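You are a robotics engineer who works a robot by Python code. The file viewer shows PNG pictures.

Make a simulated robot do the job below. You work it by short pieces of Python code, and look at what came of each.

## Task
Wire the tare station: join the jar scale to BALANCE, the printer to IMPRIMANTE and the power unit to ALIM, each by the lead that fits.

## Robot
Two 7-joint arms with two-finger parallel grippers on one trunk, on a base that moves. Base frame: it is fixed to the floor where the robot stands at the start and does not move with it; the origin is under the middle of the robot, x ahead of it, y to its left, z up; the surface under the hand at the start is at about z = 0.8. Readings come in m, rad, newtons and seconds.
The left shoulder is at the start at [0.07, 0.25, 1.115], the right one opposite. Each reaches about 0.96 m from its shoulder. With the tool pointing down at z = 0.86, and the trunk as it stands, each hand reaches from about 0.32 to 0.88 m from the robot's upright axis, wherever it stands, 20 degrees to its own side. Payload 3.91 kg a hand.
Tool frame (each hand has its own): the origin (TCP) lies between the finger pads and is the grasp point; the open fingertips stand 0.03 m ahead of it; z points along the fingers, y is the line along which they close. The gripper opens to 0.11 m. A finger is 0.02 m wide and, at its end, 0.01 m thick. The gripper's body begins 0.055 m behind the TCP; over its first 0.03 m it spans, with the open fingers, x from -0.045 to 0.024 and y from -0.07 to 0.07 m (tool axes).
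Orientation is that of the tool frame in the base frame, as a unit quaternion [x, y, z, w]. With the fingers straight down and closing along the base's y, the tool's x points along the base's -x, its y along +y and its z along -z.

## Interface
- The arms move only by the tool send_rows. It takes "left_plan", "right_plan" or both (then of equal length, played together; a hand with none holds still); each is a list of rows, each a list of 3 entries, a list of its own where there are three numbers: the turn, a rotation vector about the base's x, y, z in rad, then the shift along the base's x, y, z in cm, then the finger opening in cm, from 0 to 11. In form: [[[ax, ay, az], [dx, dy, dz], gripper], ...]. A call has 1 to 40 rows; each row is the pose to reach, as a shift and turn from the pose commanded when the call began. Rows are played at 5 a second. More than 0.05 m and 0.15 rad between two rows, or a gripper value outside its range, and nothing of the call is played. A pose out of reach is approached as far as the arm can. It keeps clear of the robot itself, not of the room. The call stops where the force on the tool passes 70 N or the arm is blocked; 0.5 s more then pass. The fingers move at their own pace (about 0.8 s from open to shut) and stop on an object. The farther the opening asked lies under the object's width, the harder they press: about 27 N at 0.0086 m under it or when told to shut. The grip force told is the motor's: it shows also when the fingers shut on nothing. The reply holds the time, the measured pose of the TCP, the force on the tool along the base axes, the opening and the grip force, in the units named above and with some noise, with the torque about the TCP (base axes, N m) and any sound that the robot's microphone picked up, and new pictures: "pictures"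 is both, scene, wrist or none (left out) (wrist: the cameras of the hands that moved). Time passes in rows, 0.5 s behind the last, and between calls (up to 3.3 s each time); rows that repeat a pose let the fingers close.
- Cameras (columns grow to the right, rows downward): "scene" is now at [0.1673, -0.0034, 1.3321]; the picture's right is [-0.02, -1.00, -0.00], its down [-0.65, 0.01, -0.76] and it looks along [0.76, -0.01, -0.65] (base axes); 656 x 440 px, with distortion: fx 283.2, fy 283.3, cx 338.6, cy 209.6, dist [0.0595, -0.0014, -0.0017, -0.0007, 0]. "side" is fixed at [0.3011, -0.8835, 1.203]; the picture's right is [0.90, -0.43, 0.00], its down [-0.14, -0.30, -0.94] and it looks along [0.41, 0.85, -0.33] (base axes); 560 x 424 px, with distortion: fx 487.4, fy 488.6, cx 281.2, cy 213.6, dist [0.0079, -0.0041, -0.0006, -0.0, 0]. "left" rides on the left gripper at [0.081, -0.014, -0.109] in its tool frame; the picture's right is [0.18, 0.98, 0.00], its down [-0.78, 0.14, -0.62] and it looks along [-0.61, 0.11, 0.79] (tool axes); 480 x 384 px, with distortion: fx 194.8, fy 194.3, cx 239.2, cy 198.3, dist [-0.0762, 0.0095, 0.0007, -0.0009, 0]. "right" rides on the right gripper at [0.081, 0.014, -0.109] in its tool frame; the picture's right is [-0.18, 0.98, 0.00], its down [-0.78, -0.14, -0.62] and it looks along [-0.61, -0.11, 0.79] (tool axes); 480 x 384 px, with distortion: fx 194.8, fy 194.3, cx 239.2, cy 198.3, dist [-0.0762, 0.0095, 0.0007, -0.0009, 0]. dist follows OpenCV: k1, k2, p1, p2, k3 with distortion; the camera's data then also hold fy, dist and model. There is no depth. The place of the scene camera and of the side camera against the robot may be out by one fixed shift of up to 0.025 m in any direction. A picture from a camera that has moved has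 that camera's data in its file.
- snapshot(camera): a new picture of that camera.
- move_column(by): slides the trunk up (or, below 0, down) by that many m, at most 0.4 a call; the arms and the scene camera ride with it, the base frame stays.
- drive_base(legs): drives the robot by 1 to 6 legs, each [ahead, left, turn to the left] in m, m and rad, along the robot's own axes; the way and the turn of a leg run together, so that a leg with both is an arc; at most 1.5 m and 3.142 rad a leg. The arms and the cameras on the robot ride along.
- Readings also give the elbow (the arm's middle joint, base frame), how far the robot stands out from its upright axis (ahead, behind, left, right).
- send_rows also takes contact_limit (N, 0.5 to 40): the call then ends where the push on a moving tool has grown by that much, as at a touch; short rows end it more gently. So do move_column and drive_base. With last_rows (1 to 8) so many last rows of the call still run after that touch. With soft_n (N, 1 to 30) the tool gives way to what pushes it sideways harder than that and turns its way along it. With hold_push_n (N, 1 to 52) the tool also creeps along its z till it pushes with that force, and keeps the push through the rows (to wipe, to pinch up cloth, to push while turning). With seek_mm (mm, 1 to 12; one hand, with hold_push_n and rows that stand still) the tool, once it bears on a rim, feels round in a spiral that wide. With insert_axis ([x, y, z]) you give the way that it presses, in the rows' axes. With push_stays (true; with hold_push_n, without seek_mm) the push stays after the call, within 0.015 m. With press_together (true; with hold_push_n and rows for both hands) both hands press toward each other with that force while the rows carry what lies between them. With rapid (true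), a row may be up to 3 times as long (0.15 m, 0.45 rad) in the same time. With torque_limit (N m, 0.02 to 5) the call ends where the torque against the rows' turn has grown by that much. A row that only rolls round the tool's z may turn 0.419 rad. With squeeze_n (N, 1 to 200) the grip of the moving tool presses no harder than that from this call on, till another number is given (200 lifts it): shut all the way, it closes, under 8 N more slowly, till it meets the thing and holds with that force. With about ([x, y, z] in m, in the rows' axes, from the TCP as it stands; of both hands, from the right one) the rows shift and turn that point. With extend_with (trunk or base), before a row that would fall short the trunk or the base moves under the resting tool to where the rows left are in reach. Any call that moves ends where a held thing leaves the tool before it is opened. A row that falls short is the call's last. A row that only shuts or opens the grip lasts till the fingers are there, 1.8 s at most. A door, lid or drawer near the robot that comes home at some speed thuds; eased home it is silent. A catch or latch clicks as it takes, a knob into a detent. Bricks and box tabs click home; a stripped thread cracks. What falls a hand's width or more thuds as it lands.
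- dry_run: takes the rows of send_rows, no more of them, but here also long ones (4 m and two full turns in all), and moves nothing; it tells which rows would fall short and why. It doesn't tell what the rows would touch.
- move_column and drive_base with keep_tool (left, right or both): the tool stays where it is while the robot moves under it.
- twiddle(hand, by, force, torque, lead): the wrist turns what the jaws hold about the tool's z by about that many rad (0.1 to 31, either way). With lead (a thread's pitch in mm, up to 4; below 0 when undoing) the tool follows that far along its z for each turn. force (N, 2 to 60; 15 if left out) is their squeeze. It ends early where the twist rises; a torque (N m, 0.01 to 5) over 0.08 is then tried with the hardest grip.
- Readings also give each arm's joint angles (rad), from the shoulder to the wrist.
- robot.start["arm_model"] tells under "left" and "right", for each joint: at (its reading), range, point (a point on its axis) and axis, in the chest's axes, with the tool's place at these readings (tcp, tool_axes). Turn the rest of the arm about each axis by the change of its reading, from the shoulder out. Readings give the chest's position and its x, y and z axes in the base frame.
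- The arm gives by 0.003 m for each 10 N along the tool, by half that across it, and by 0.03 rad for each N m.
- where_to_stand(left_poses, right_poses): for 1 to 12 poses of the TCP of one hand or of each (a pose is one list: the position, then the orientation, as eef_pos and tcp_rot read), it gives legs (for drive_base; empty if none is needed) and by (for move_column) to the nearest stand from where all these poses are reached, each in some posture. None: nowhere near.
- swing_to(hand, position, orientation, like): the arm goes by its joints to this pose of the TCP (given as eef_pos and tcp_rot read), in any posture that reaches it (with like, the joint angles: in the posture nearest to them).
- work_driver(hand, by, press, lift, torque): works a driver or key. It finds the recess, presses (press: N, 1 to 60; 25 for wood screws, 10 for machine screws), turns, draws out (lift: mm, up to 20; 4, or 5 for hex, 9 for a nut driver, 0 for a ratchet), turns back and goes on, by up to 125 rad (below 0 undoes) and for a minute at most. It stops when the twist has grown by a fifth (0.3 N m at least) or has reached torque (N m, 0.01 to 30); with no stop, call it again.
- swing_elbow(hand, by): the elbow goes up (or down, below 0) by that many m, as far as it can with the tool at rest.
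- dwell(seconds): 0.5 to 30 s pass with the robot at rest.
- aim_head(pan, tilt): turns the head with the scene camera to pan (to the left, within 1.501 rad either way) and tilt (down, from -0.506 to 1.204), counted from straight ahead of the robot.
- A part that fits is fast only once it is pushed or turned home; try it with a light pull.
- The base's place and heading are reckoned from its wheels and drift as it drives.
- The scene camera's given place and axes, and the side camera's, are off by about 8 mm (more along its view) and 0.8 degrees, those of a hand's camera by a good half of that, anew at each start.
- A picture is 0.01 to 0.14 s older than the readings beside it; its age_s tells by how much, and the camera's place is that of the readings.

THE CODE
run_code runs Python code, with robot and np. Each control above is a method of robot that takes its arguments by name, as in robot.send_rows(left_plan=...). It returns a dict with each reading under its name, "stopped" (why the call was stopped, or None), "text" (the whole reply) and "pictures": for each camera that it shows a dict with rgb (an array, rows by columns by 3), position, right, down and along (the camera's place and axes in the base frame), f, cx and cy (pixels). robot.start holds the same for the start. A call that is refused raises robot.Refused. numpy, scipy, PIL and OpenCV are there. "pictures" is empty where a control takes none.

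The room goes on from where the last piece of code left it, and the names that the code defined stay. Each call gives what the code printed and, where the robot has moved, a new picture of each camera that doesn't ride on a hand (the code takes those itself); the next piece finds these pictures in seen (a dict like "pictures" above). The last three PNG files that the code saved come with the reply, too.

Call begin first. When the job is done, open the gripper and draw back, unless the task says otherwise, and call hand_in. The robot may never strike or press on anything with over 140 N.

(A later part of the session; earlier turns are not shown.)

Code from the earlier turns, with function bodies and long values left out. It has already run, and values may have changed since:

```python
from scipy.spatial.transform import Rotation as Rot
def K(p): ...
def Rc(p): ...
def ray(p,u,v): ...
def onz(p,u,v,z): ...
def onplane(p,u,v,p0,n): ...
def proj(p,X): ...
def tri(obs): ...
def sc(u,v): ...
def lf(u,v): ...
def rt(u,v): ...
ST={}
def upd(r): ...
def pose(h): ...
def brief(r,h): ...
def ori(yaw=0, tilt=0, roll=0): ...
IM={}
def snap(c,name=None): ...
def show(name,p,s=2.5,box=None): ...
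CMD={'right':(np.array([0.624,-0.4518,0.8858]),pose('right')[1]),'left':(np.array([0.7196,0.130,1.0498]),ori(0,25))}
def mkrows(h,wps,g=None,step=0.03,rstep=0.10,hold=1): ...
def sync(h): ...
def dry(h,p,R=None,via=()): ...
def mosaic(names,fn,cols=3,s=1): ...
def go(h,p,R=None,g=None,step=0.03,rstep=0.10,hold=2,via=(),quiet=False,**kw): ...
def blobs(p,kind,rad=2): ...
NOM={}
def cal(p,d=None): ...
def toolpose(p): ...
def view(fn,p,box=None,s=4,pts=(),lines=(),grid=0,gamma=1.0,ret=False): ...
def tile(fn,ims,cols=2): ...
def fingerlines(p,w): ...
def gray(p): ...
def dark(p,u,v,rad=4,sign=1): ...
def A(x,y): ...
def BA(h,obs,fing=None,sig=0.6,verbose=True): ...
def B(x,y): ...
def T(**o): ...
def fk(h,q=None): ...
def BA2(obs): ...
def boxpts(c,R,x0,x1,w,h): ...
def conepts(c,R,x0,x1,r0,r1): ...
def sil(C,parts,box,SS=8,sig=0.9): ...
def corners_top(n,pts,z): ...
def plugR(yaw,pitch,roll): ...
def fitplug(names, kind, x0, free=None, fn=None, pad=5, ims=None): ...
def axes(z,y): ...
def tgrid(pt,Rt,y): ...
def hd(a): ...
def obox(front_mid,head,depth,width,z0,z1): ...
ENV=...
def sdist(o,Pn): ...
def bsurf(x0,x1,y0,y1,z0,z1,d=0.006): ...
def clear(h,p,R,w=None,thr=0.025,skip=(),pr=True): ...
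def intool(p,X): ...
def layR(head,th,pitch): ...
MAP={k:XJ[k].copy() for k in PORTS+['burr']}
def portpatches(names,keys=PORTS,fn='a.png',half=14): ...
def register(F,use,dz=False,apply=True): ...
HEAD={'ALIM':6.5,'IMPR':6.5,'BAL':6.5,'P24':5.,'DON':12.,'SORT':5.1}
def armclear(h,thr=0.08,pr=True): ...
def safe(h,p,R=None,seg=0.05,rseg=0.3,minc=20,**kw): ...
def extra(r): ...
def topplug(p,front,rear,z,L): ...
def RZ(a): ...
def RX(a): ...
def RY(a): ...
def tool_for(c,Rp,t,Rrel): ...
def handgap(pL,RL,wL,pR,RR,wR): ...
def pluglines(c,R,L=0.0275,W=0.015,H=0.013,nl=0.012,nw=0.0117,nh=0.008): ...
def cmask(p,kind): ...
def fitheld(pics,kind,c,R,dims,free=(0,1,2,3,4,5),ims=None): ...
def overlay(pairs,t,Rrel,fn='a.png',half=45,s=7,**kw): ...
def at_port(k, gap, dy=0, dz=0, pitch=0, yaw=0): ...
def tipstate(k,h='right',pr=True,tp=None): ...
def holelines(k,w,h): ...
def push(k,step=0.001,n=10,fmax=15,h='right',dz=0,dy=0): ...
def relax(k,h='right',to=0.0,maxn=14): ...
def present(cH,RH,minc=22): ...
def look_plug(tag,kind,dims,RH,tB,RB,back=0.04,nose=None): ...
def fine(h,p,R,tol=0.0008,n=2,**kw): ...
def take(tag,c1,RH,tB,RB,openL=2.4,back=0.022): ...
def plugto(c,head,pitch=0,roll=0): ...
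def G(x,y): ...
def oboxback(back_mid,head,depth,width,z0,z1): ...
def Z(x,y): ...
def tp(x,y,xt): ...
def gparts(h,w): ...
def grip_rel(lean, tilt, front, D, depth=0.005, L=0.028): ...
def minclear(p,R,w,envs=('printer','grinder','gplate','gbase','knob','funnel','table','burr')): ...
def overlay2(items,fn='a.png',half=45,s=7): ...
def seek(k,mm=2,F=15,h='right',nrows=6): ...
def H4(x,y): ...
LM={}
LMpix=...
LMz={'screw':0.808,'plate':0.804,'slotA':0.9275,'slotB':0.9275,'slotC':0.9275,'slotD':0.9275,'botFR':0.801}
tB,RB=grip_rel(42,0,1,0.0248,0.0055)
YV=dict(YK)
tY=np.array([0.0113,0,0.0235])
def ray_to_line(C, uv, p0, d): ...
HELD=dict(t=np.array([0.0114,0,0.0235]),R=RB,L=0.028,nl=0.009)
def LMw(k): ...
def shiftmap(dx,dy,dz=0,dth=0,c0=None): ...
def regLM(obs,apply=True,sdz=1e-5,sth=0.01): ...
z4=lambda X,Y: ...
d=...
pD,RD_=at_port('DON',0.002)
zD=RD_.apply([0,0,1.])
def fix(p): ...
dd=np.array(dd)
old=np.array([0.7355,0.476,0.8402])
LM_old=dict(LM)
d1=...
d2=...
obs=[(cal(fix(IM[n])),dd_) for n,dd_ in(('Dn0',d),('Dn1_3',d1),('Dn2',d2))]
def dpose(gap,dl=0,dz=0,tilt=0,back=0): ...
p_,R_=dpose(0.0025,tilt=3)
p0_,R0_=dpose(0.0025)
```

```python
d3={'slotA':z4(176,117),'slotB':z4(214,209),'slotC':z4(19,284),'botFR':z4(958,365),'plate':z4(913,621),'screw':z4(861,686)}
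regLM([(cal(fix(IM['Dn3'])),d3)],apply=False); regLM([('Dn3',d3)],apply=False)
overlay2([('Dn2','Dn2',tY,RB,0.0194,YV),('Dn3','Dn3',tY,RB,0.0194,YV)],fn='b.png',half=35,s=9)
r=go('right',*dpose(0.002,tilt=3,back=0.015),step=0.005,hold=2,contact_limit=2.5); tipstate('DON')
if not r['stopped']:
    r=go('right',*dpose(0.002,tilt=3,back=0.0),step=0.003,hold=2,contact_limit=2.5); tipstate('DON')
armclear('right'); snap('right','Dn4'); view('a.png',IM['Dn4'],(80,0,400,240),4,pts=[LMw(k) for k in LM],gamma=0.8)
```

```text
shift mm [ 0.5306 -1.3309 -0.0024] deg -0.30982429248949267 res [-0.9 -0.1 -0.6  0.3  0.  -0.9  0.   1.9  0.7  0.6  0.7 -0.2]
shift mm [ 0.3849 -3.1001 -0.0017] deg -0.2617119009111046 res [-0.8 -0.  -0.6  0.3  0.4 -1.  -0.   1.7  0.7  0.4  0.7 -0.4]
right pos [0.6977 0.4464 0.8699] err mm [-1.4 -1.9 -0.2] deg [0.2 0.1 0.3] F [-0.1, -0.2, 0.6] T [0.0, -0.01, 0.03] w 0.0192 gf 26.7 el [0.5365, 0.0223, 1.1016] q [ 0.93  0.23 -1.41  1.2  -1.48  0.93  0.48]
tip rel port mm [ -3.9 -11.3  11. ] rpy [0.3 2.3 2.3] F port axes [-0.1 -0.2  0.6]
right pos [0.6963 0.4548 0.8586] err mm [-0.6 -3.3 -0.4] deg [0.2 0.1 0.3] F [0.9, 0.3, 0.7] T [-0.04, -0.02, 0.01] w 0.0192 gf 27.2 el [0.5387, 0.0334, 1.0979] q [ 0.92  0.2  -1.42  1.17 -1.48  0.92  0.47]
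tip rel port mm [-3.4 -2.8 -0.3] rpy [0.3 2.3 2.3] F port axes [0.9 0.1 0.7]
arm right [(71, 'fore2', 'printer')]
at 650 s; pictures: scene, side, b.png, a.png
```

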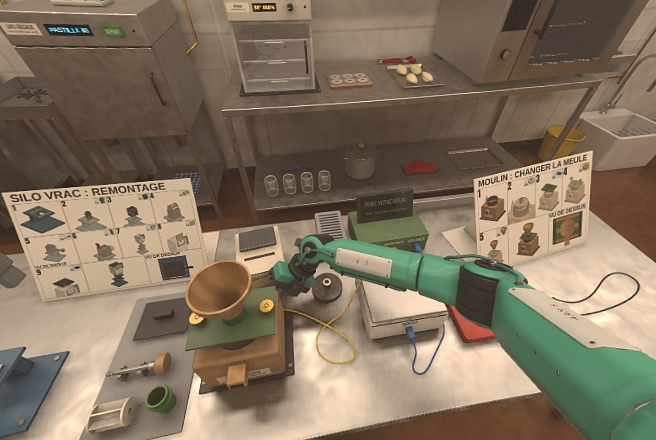

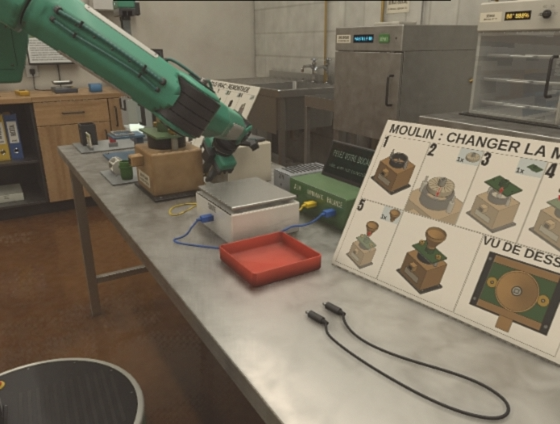

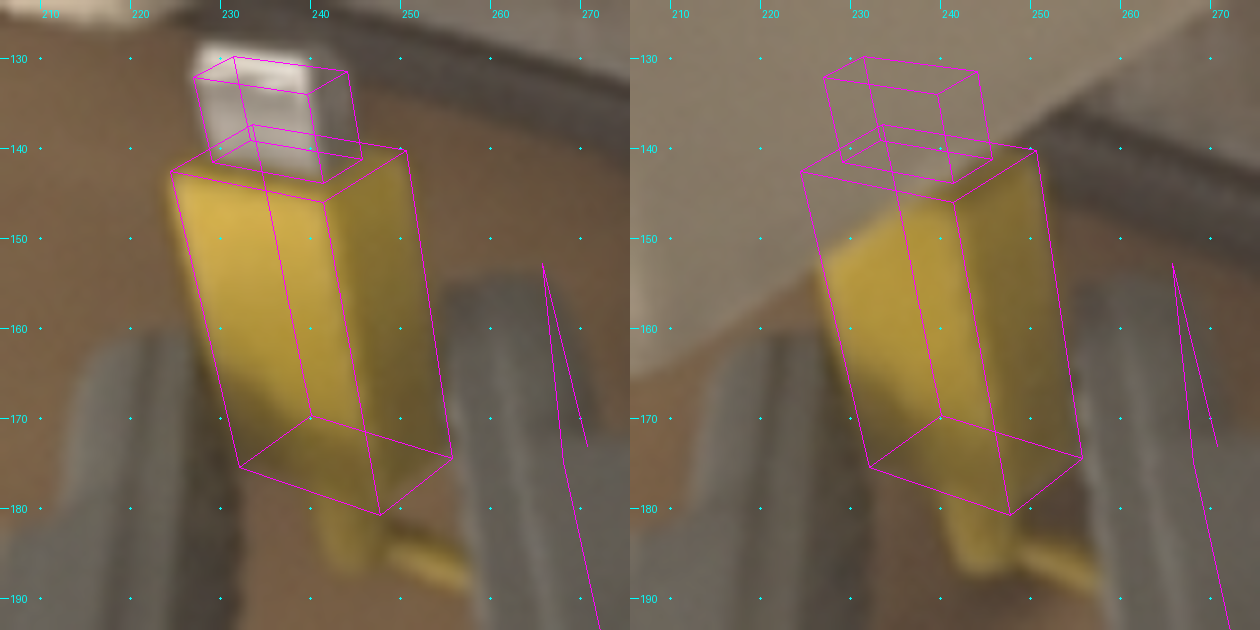

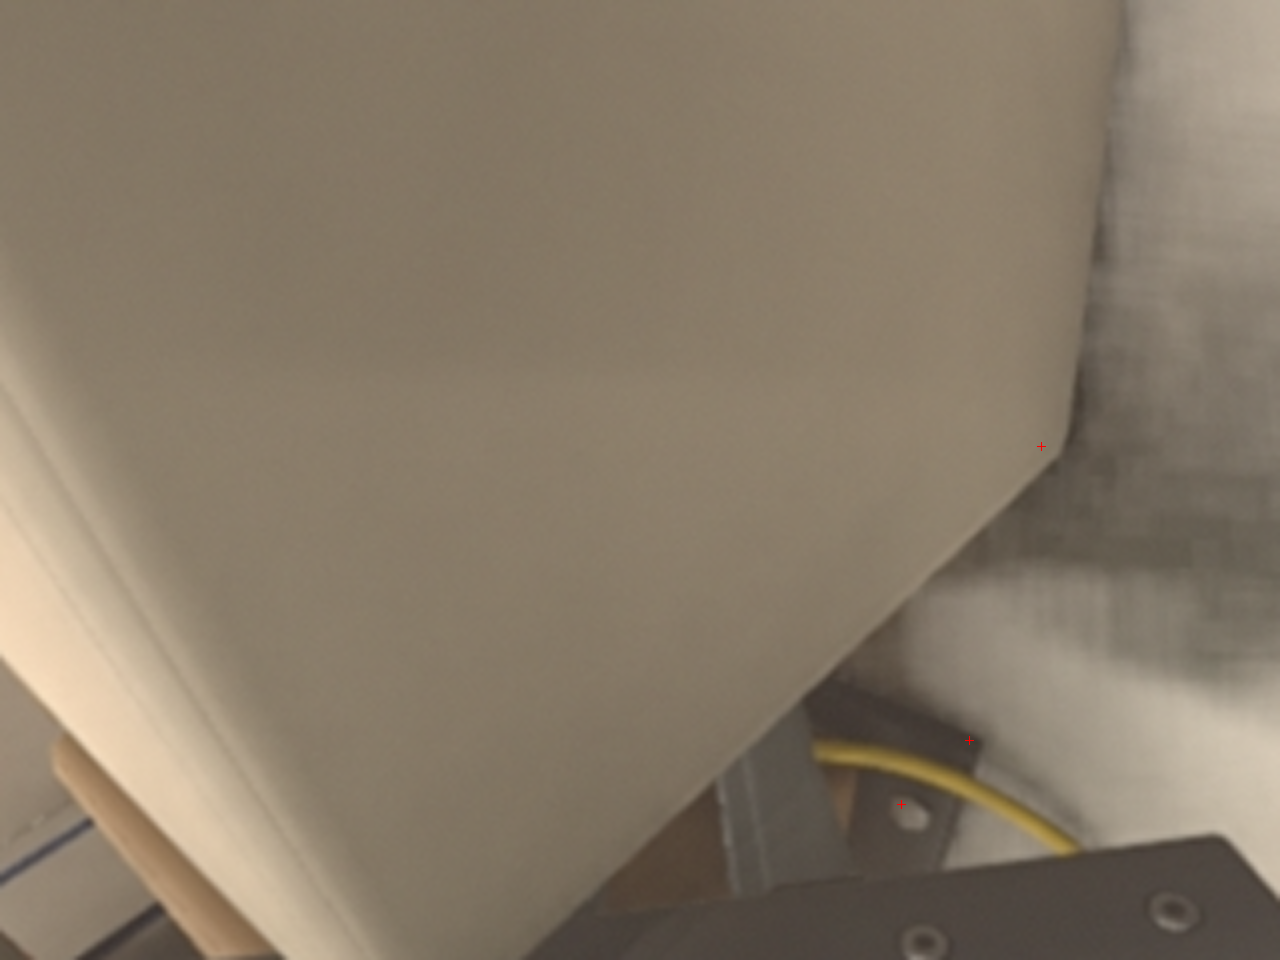

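```python
d4={'botFR':z4(1061,452),'plate':z4(982,745),'screw':z4(910,813)}
def tip_from_pic(n,dct):
    x=regLM([(n,dct)],apply=False,sth=0.002); pt,Rt=toolpose(IM[n]); pt=pt-Rt.apply([-0.00087,0.00027,-0.00118])
    Rp=Rt*HELD['R']; tip=pt+Rt.apply(HELD['t'])+Rp.apply([HELD['L']/2+HELD['nl'],0,0])
    print(n,'tip by picture',(RZ(HEAD['DON']).inv().apply(tip-MAP['DON']-[x[0],x[1],0])*1000).round(1),end=' | '); tipstate('DON',tp=IM[n]['tcp'])
for n,dct in(('Dn0',d),('Dn1_3',d1),('Dn2',d2),('Dn3',d3),('Dn4',d4)): tip_from_pic(n,dct)
for i in range(3):
    upd(robot.dwell(seconds=0.6)); tipstate('DON'); print(ST['robot x, y, heading'],ST['chest position'])
```

```text
shift mm [ 0.3293 -1.165   0.0001] deg -0.020226992842563397 res [-0.4  0.1  0.  -0.   0.2 -0.2  0.2 -0.1 -0.4  0.5  0.4 -0.5  0.3 -0. ]
Dn0 tip by picture [  2.1 -94.8  97.2] | tip rel port mm [  2.  -94.3  97.1] rpy [-0.2 -0.2 -0.3] F port axes [0.9 0.1 0.7]
shift mm [-1.8968 -0.2574  0.0021] deg 0.11435981286347044 res [ 0.1  0.4  0.2 -0.1  1.4 -0.6  1.5 -0.3 -0.7 -0.3 -0.8 -0.4 -0.1 -0.6]
Dn1_3 tip by picture [  3.3 -67.3  75.4] | tip rel port mm [  2.1 -66.1  75.1] rpy [ 0.1 -0.3 -0.3] F port axes [0.9 0.1 0.7]
shift mm [-0.4641 -1.5094  0.0002] deg -0.015903301637947582 res [-0.1  0.1 -0.1  0.5  0.  -0.1  0.2 -0.2 -0.  -0.3  0.2 -0.3  0.3 -0.2]
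Dn2 tip by picture [ -0.7 -69.1  79.3] | tip rel port mm [ -2.  -71.5  80. ] rpy [ 0.1 -0.   0.4] F port axes [0.9 0.1 0.7]
shift mm [ 0.3186 -3.1217 -0.002 ] deg -0.12895113320794088 res [-1.  -0.  -0.7  0.3  0.5 -0.7 -0.   1.6  0.9  0.4  0.8 -0.4]
Dn3 tip by picture [ -3.4 -32.1  36.9] | tip rel port mm [ -4.1 -34.3  37.5] rpy [0.3 2.3 2.3] F port axes [0.9 0.1 0.7]
shift mm [ 0.1354 -2.8936  0.0001] deg -0.054848273611906084 res [-0.4 -0.   0.1  0.5  0.6 -0.7]
Dn4 tip by picture [-3.2  1.  -0.4] | tip rel port mm [-3.4 -2.8 -0.3] rpy [0.3 2.3 2.3] F port axes [0.9 0.1 0.7]
tip rel port mm [-3.3 -2.9 -0.2] rpy [0.3 2.3 2.3] F port axes [ 0.  -0.4 -0.2]
[0.1347, 0.3238, 0.044] [0.1406, 0.3277, 1.3367]
tip rel port mm [-3.3 -2.9 -0.2] rpy [0.3 2.3 2.3] F port axes [ 0.9 -0.1  0.1]
[0.1347, 0.3238, 0.044] [0.1406, 0.3277, 1.3367]
tip rel port mm [-3.3 -2.9 -0.2] rpy [0.3 2.3 2.3] F port axes [ 0.7 -0.1  0.5]
[0.1347, 0.3238, 0.044] [0.1406, 0.3277, 1.3367]
at 652 s; pictures: scene, side
```

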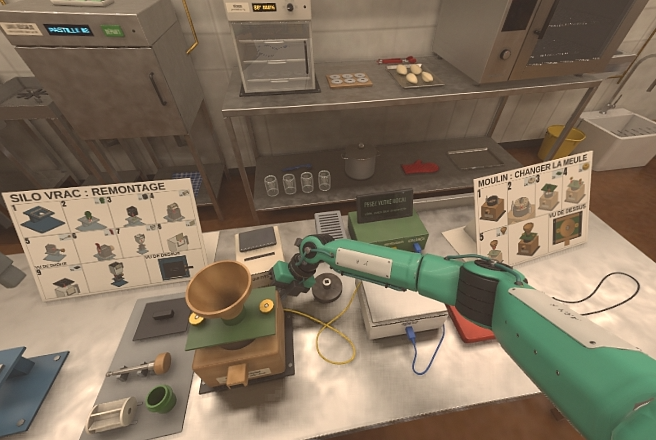

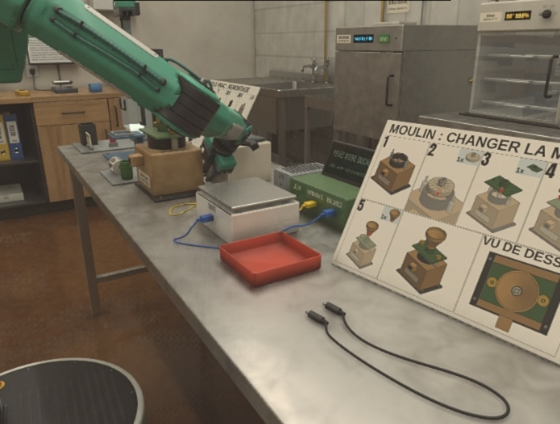

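```python
for gap,tl in((0.001,2.5),(0.0,2.0),(-0.001,1.6),(-0.002,1.2),(-0.003,1.0),(-0.004,0.7)):
    r=go('right',*dpose(gap,tilt=tl),step=0.003,hold=3,quiet=True); print(gap,tl,end=' '); tipstate('DON'); print('   T',r['right_wrist_torque'],r['right_width'])
    if np.linalg.norm(r['right_wrist_force'])>3: break
```

```text
0.001 2.5 tip rel port mm [-3.4 -1.   0.9] rpy [0.1 2.  1.8] F port axes [0.1 0.2 0.2]
   T [-0.02, 0.01, -0.01] 0.0192
0.0 2.0 tip rel port mm [-1.3  0.1  0.3] rpy [-0.   1.4  1.3] F port axes [-0.8 -0.7 -0.3]
   T [0.01, 0.05, 0.05] 0.0192
-0.001 1.6 tip rel port mm [-1.3 -0.1  0.3] rpy [-0.   1.4  1.3] F port axes [-2.5  0.6  0.2]
   T [-0.02, 0.06, 0.04] 0.0192
-0.002 1.2 tip rel port mm [-1.3  0.2  0.1] rpy [0.2 1.2 1. ] F port axes [-6.5 -0.4  1.2]
   T [-0.07, 0.06, 0.04] 0.0192
at 655 s; pictures: scene, side
```

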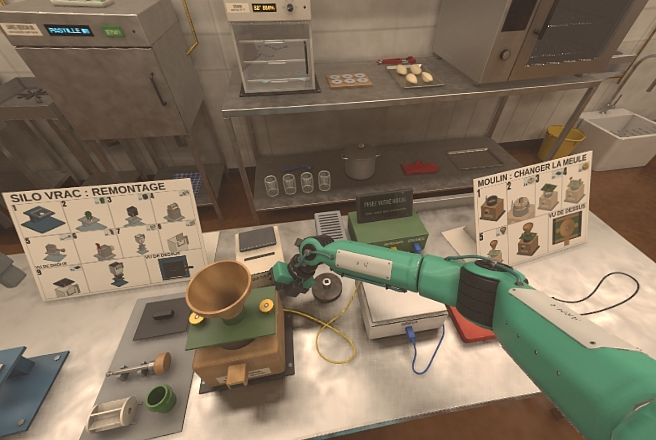

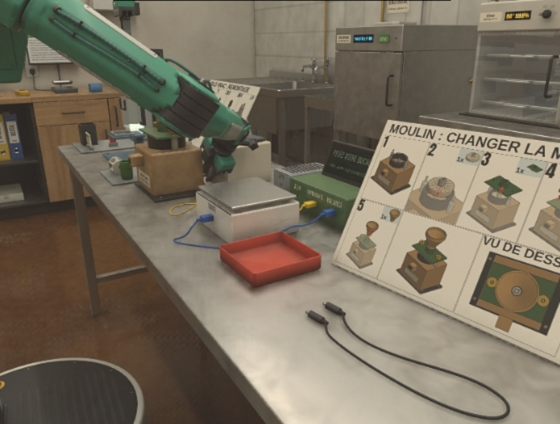

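```python
r=seek('DON',mm=3,F=10); print(r['right_wrist_torque']); snap('right','Dn5'); view('a.png',IM['Dn5'],(80,0,400,240),3,pts=[LMw(k) for k in LM],gamma=0.8)
```

```text
>> the right tool went since the first touch: [0.0125, 0.005, 0.0003]
  >> stopped in row 6 (right hand): it sank and bears again, or is held from two sides; the commanded pose is now the measured one
tip rel port mm [11.1  1.9  0.6] rpy [3.9 3.  1.3] F port axes [-2.5  0.1 -0.8]
w 0.0183
[0.12, 0.07, 0.05]
at 667 s; pictures: scene, side, a.png
```

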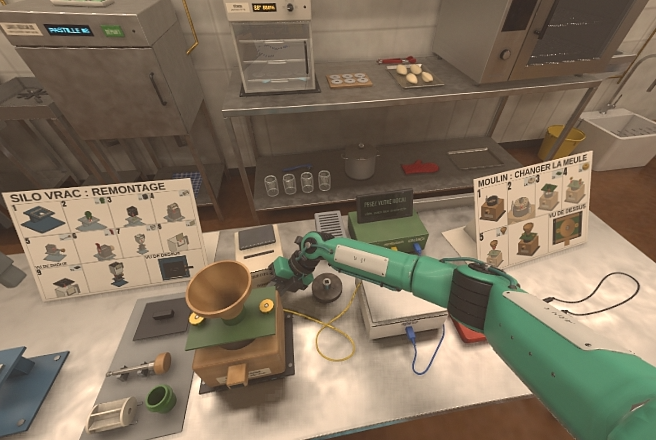

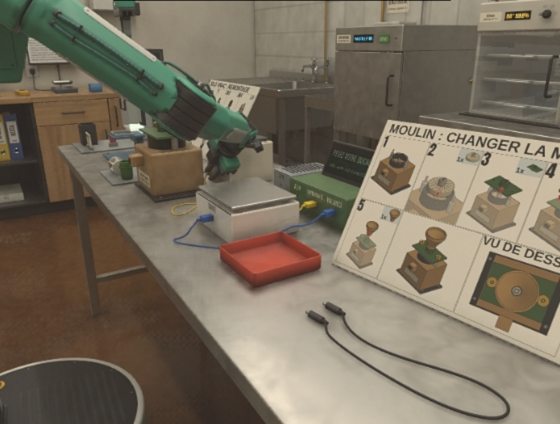

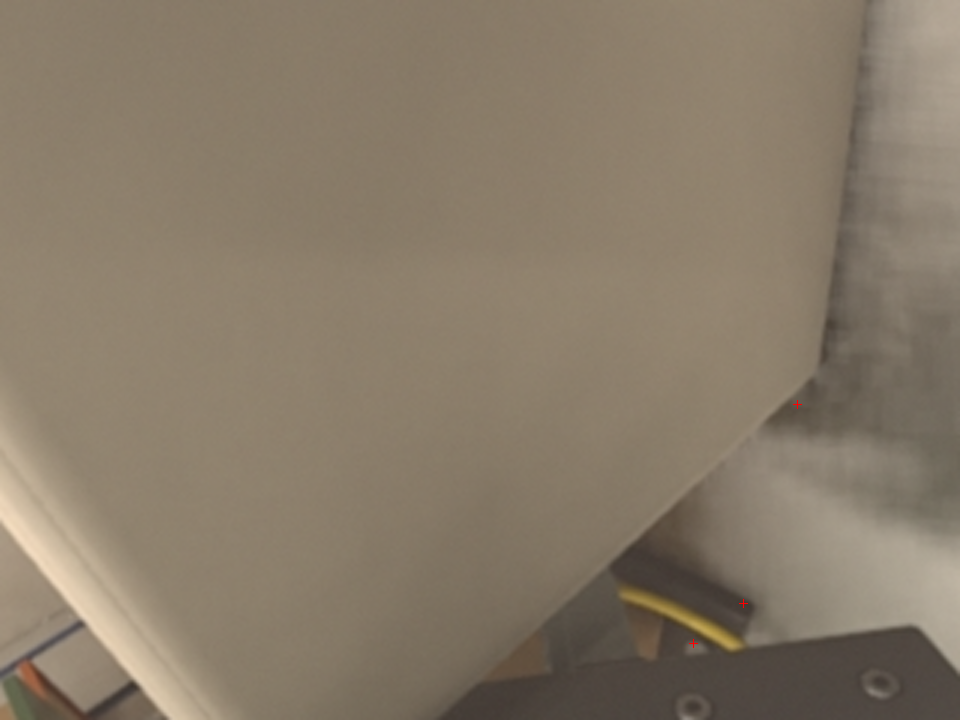

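```python
a_=snap('scene','s2'); b_=snap('side','d2')
tile('a.png',[view(None,IM['s1'],(220,210,320,310),6,ret=True,grid=10),view(None,a_,(220,210,320,310),6,ret=True,grid=10),view(None,IM['d1'],(180,110,280,210),6,ret=True,grid=10),view(None,b_,(180,110,280,210),6,ret=True,grid=10)])
z3=lambda X,Y:((X+.5)/3+80-.5,(Y+.5)/3-.5)
X=onz(cal(IM['Dn5']),*z3(820,370),0.801); print(X,(RZ(HEAD['DON']).inv().apply(X-LMw('botFR'))*1000))
X=onz(cal(IM['Dn5']),*z3(753,608),0.804); print(X,(RZ(HEAD['DON']).inv().apply(X-LMw('plate'))*1000))
print(pose('left'),ST['left_joint angles'])
```

```text
[0.7476 0.4255 0.801 ] [ 8.1296 -3.4218 -0.0004]
[0.6816 0.4157 0.804 ] [-0.3134 -2.6871 -0.0004]
(array([0.5448, 0.7445, 1.2281]), Rotation.from_matrix(array([[-1.   , -0.006,  0.   ],
                            [-0.006,  1.   , -0.002],
                            [ 0.   , -0.002, -1.   ]]))) [1.431, 1.4, -1.168, 2.182, 1.703, -1.799, 0.756]
at 667 s; pictures: a.png
```

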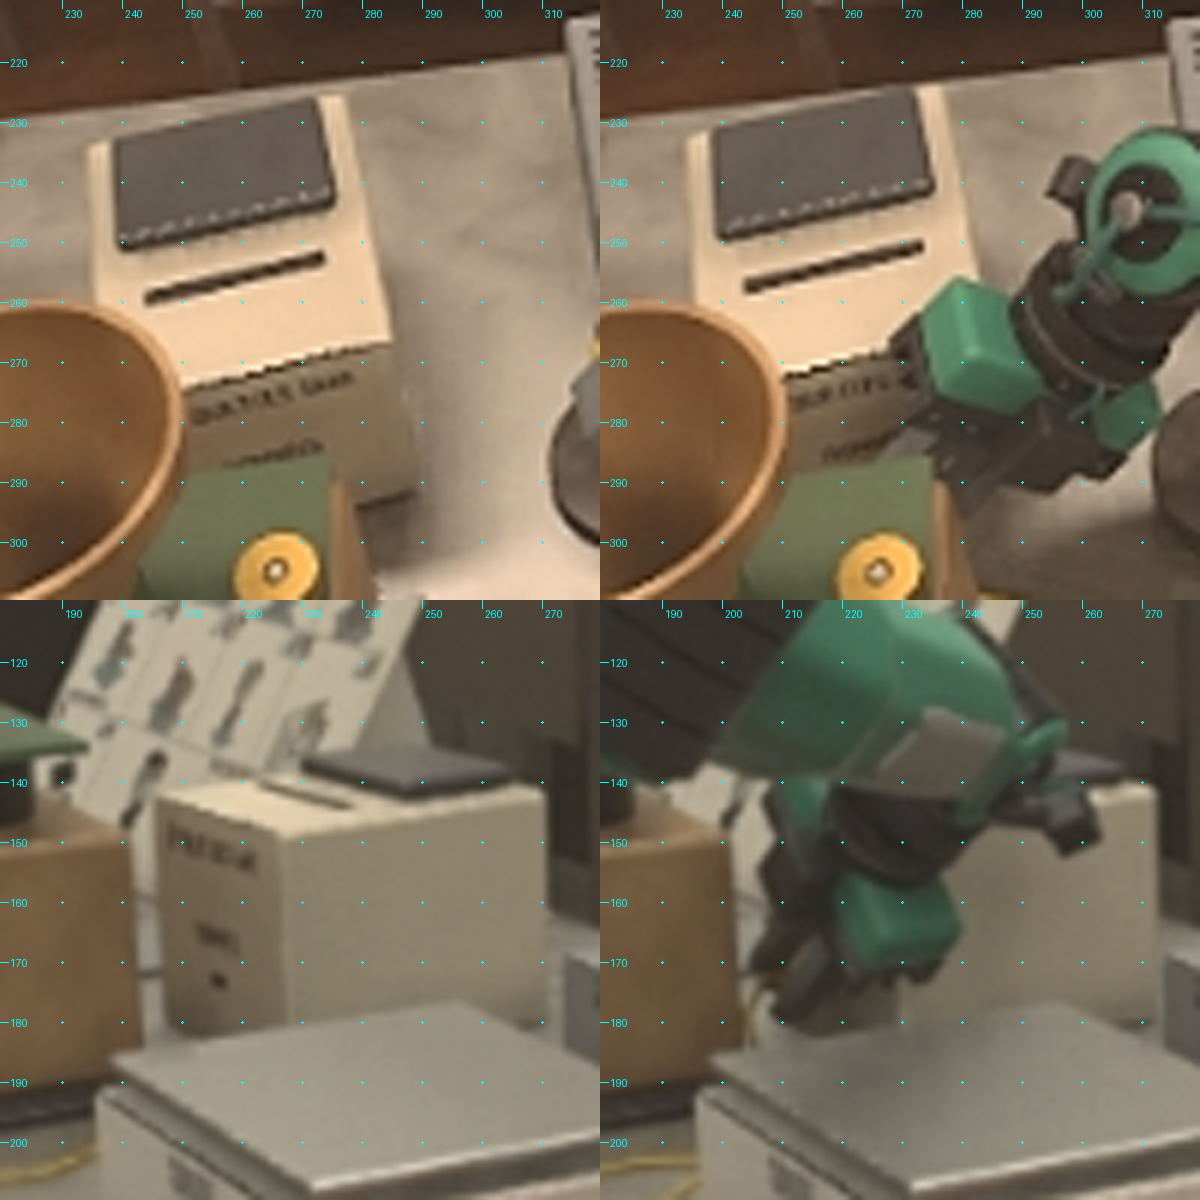

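```python
dP=RZ(HEAD['DON']).apply([0.0084,-0.0005,0]); MAP['DON']=MAP['DON']+dP; o=ENV['printer']; ENV['printer']=('box',o[1]+dP,o[2],o[3])
sc=IM['s2']; sd=IM['d2']
print('poster BR',onz(sc,210,278,0.80),'BL',onz(sc,42,301,0.80))
view('a.png',sc,(150,160,330,330),6,grid=10)
view('b.png',sd,(160,60,290,200),6,grid=10)
q=snap('left','Lp0'); view('c.png',q,s=2)
```

```text
poster BR [0.8143 0.6873 0.8   ] BL [0.7714 1.1127 0.8   ]
at 667 s; pictures: a.png, b.png, c.png
```

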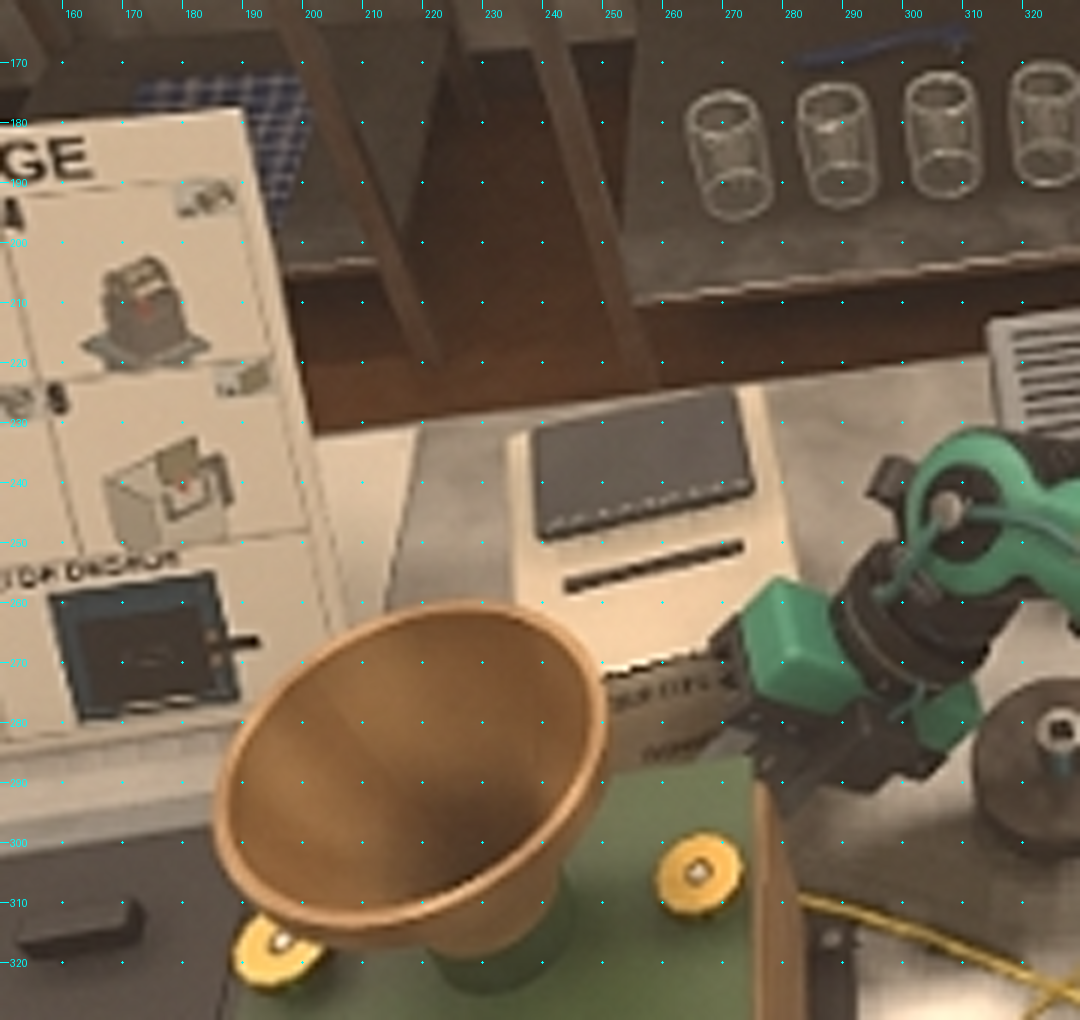

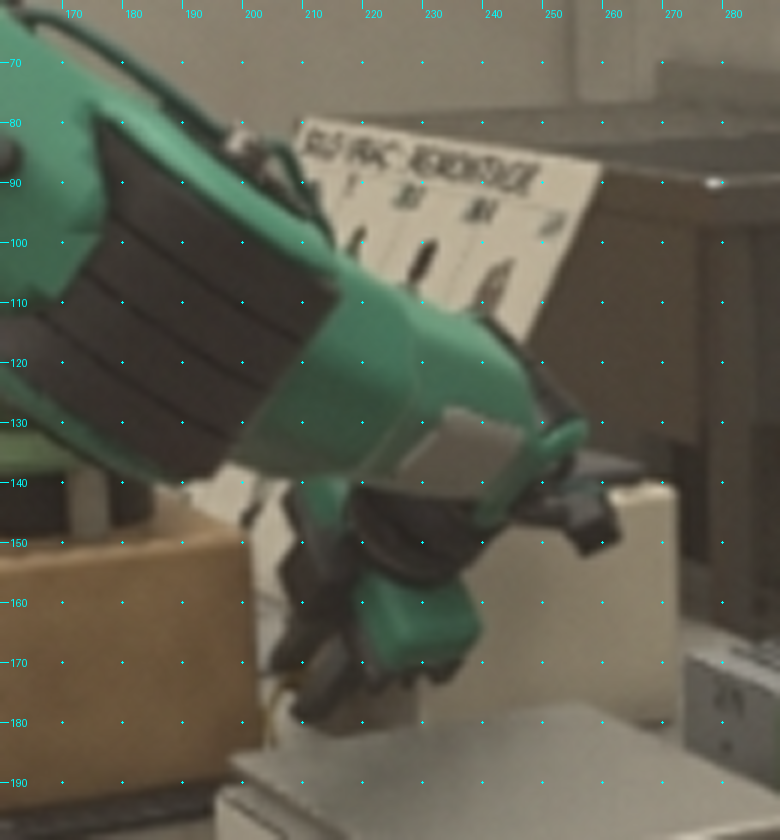

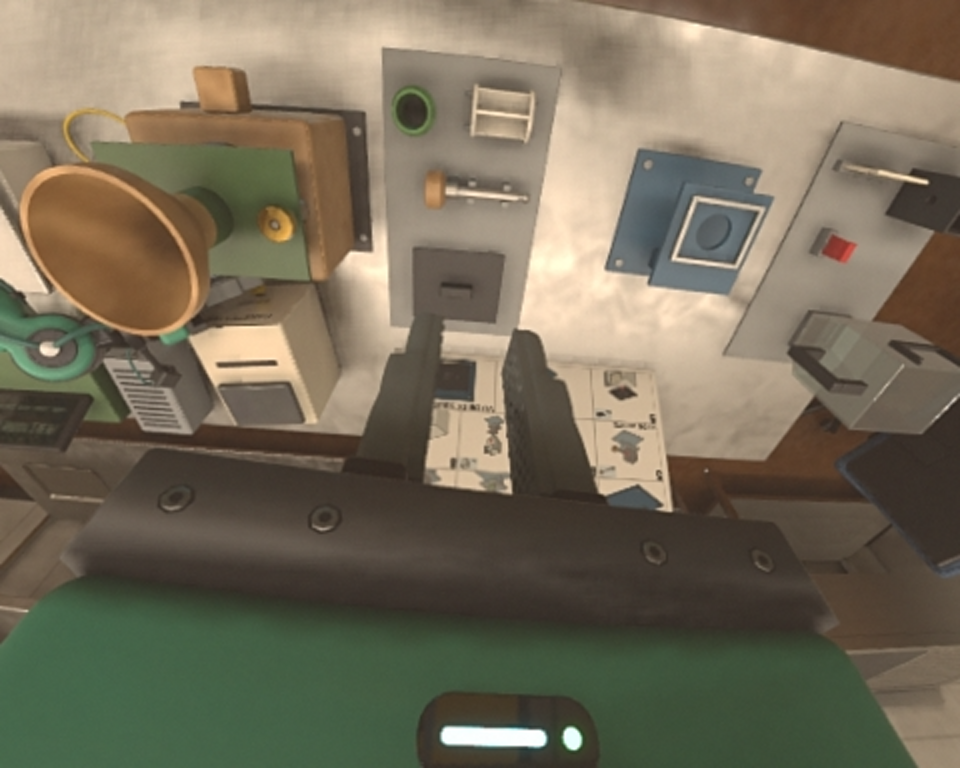

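```python
X,e=T(s2=(190,178),d2=(260,87)); print('poster top right',X,e)
Lp=cal(IM['Lp0']); print('BL',onz(Lp,327,185,0.80), 'plate corners',onz(Lp,186,125,0.805), 'parts',onz(Lp,228,143,0.82))
ENV['poster2']=('box',np.array([0.90,0.90,0.93]),RZ(6),np.array([0.105,0.215,0.13]))
pv=np.array([0.745,0.655,0.91]); Rv=ori(13,0)
clear('left',pv,Rv,0.024,thr=0.05)
mid=np.array([0.72,0.70,1.20])
dry('left',pv,Rv,via=[(mid,Rv)])
safe('left',mid,Rv,seg=0.1)
safe('left',[0.745,0.66,1.02],Rv,seg=0.05)
q=snap('left','Lp1'); view('a.png',q,s=2,pts=[MAP['DON']])
```

```text
poster top right [0.9874 0.7128 1.0534] [4.2, 4.2]
BL [0.7677 1.0897 0.8   ] plate corners [0.6613 0.6266 0.805 ] parts [0.6834 0.744  0.82  ]
clear [(31, 'motor', 'poster2'), (31, 'wrist', 'poster2'), (38, 'cam', 'gplate'), (46, 'flange', 'poster2')]
every row is in reach
left pos [0.7184 0.6995 1.2008] err mm [-1.6 -0.5  0.8] deg [-0.1 -0.2 -0. ] F [-0.6, 0.6, 0.6] T [0.04, 0.0, 0.0] w 0.0237 gf 0.1 el [0.4207, 0.9061, 1.3114] q [ 1.45  0.97 -1.25  1.71  1.53 -1.8   0.9 ]
arm left []
left pos [0.7438 0.6589 1.022 ] err mm [-1.2 -1.1  2. ] deg [-0.1 -0.2 -0. ] F [0.5, 0.0, -0.5] T [-0.01, 0.0, 0.03] w 0.0237 gf 0.0 el [0.4422, 0.8782, 1.2375] q [ 1.2   0.85 -1.35  1.61  1.32 -1.52  0.92]
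arm left []
at 674 s; pictures: scene, side, a.png
```

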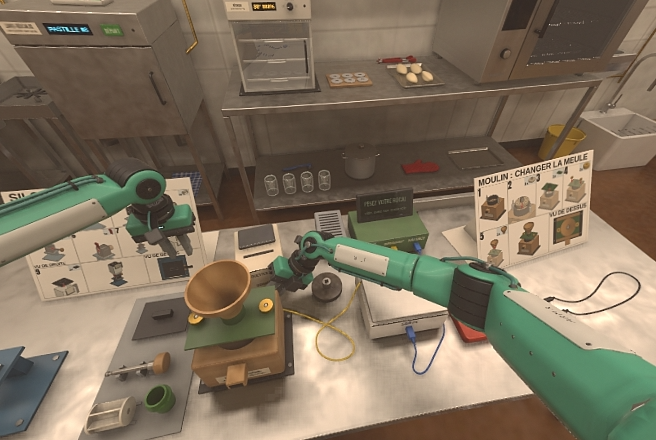

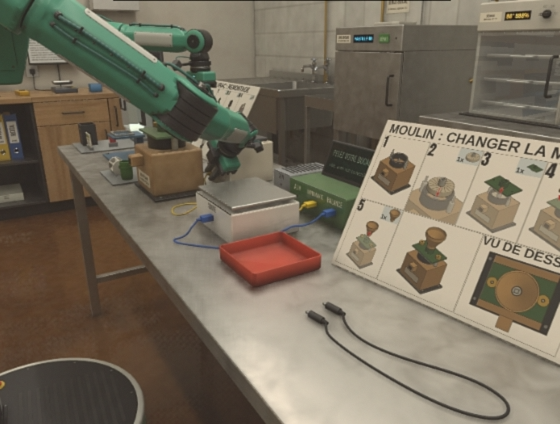

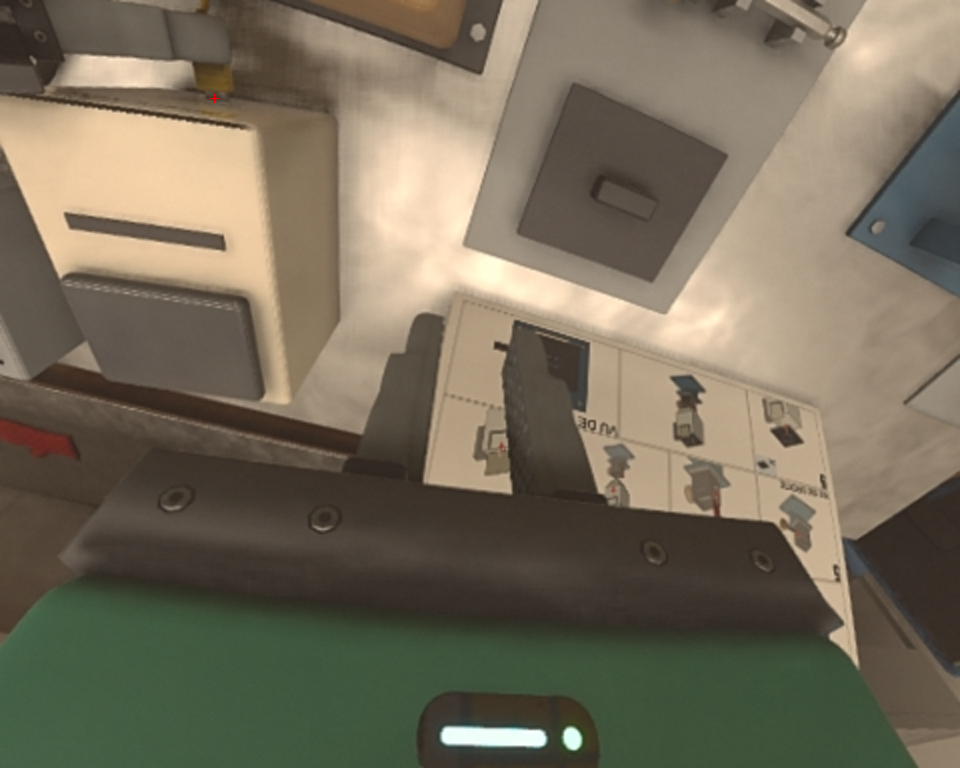

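```python
Rv=ori(5,0); pv=np.array([0.74,0.66,0.915]); clear('left',pv,Rv,0.024,thr=0.05)
safe('left',pv,Rv,seg=0.04)
q=snap('left','Lp2'); u,v=proj(cal(q),MAP['DON']); print(u,v)
view('a.png',q,(u-60,v-50,u+50,v+40),10,grid=10,gamma=0.7); view('b.png',q,s=2)
```

```text
clear [(34, 'motor', 'poster2'), (36, 'wrist', 'poster2'), (43, 'cam', 'gplate'), (49, 'flange', 'poster2')]
left pos [0.7401 0.6607 0.9162] err mm [0.1 0.7 1.2] deg [ 0.1 -0.3  0. ] F [0.2, 0.8, 0.1] T [0.02, 0.03, -0.03] w 0.0237 gf 0.0 el [0.4398, 0.8624, 1.1999] q [ 1.07  0.8  -1.41  1.49  1.23 -1.34  0.75]
arm left [(51, 'fore2', 'poster2')]
34.58649815387133 90.03925981207902
at 677 s; pictures: scene, side, a.png, b.png
```

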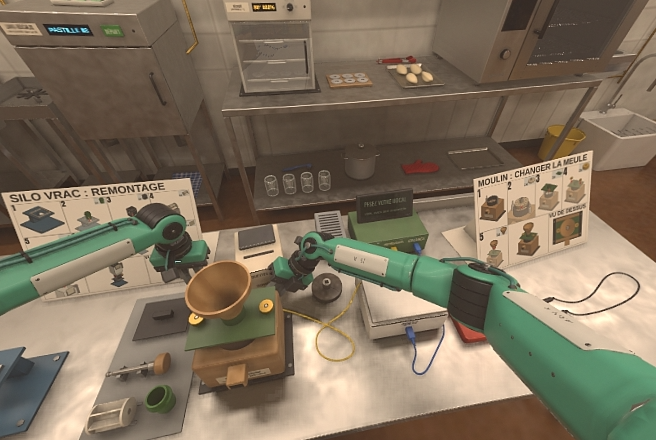

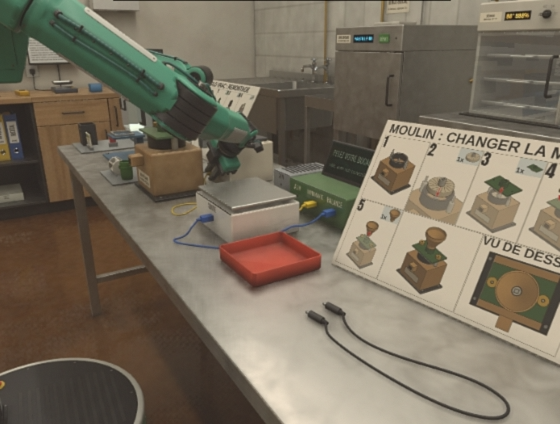

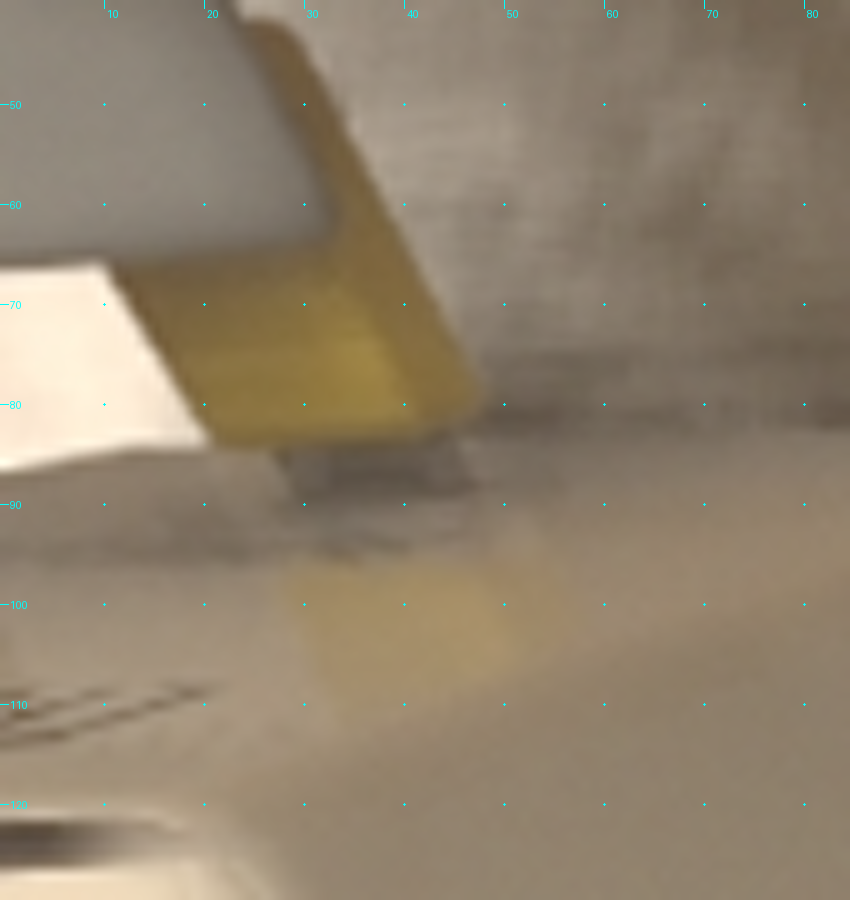

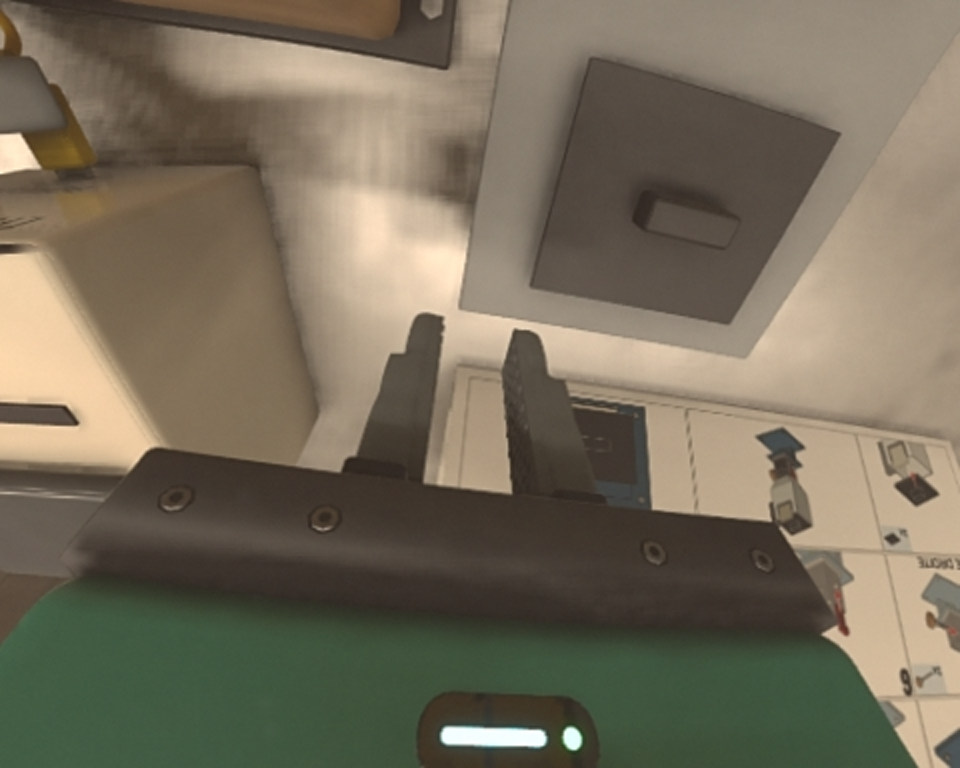

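```python
Lp=cal(IM['Lp1']); Rp_=RZ(HEAD['DON']).inv()
for nm,uv,z in(('topBL',(142.5,201),0.926),('botBL',(170,160),0.801),('botFL',(167.5,56.5),0.801),('topFL',(126,62.5),0.926)):
    print(nm,(Rp_.apply(onz(Lp,*uv,z)-MAP['DON'])*1000).round(1))
Rb_=ori(HEAD['DON'],0)
def bpose(x,z): 
    p=MAP['DON']+RZ(HEAD['DON']).apply([x,0,0]); p[2]=z; return p
print(bpose(0.185,0.90)); clear('left',bpose(0.185,0.90),Rb_,0.05,thr=0.05)
up=np.array([0.745,0.66,1.06]); m2=np.array([0.80,0.56,1.08])
dry('left',bpose(0.185,0.90),Rb_,via=[(up,Rv),(m2,Rb_),(bpose(0.19,1.03),Rb_)])
for p_ in (up,m2,bpose(0.19,1.03)): clear('left',p_,Rb_,0.05,thr=0.05); handgap(p_,Rb_,0.05,*pose('right'),0.02)
```

```text
topBL [153.6  61.9  85.8]
botBL [160.1  62.5 -39.2]
botFL [  0.   60.2 -39.2]
topFL [ 0.1 62.6 85.8]
[0.9156 0.5261 0.9   ]
clear [(16, 'fing', 'printer'), (28, 'rail', 'printer'), (47, 'hous', 'printer')]
every row is in reach
clear []
hands []
clear []
hands []
clear []
hands []
at 677 s; pictures: scene, side
```

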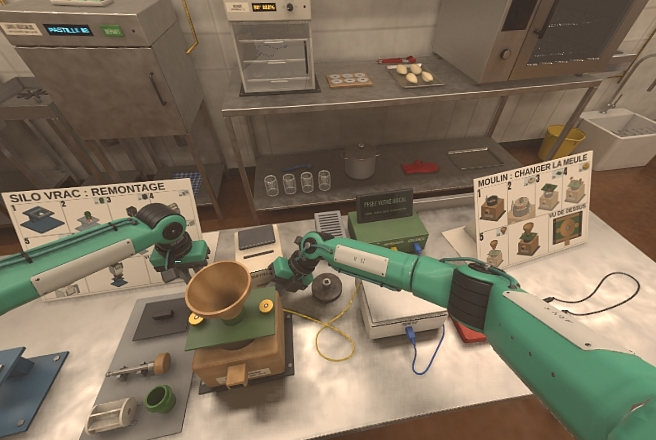

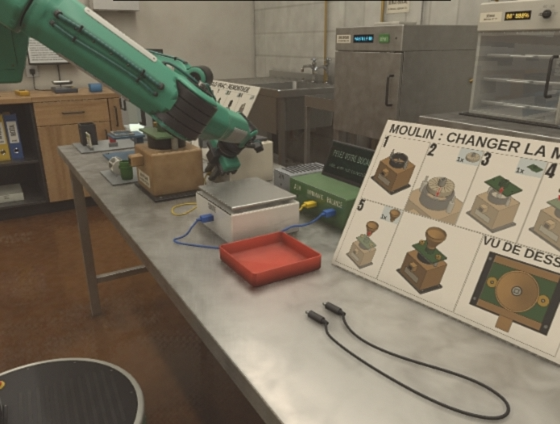

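```python
up=np.array([0.745,0.67,1.10]); m2=np.array([0.84,0.58,1.10])
safe('left',up,Rv,seg=0.07)
go('left',up,Rb_,g=5.0,hold=1,quiet=True)
safe('left',m2,Rb_,seg=0.05)
safe('left',bpose(0.19,1.02),Rb_,seg=0.05)
q=snap('left','Lp3'); view('a.png',q,s=2)
```

```text
left pos [0.7442 0.6707 1.1035] err mm [-0.8  0.7  3.5] deg [ 0.1 -0.2  0. ] F [-0.6, 0.3, -0.1] T [-0.03, -0.02, 0.01] w 0.0237 gf 0.1 el [0.4429, 0.8883, 1.2745] q [ 1.31  0.89 -1.31  1.65  1.4  -1.63  0.78]
arm left []
left pos [0.8384 0.5797 1.103 ] err mm [-1.6 -0.3  3. ] deg [ 0.   0.  -0.2] F [0.4, -0.5, 0.7] T [-0.02, 0.03, 0.0] w 0.0497 gf 0.2 el [0.5315, 0.7885, 1.2716] q [ 1.37  0.56 -1.33  1.29  1.36 -1.64  0.89]
arm left []
left pos [0.9219 0.5259 1.02  ] err mm [ 1.4 -1.3  0. ] deg [ 0.   0.  -0.2] F [0.4, -0.2, 0.4] T [0.01, -0.02, -0.01] w 0.0497 gf 0.0 el [0.5752, 0.6664, 1.2467] q [ 1.33  0.22 -1.37  0.72  1.3  -1.48  0.67]
arm left []
at 687 s; pictures: scene, side, a.png
```

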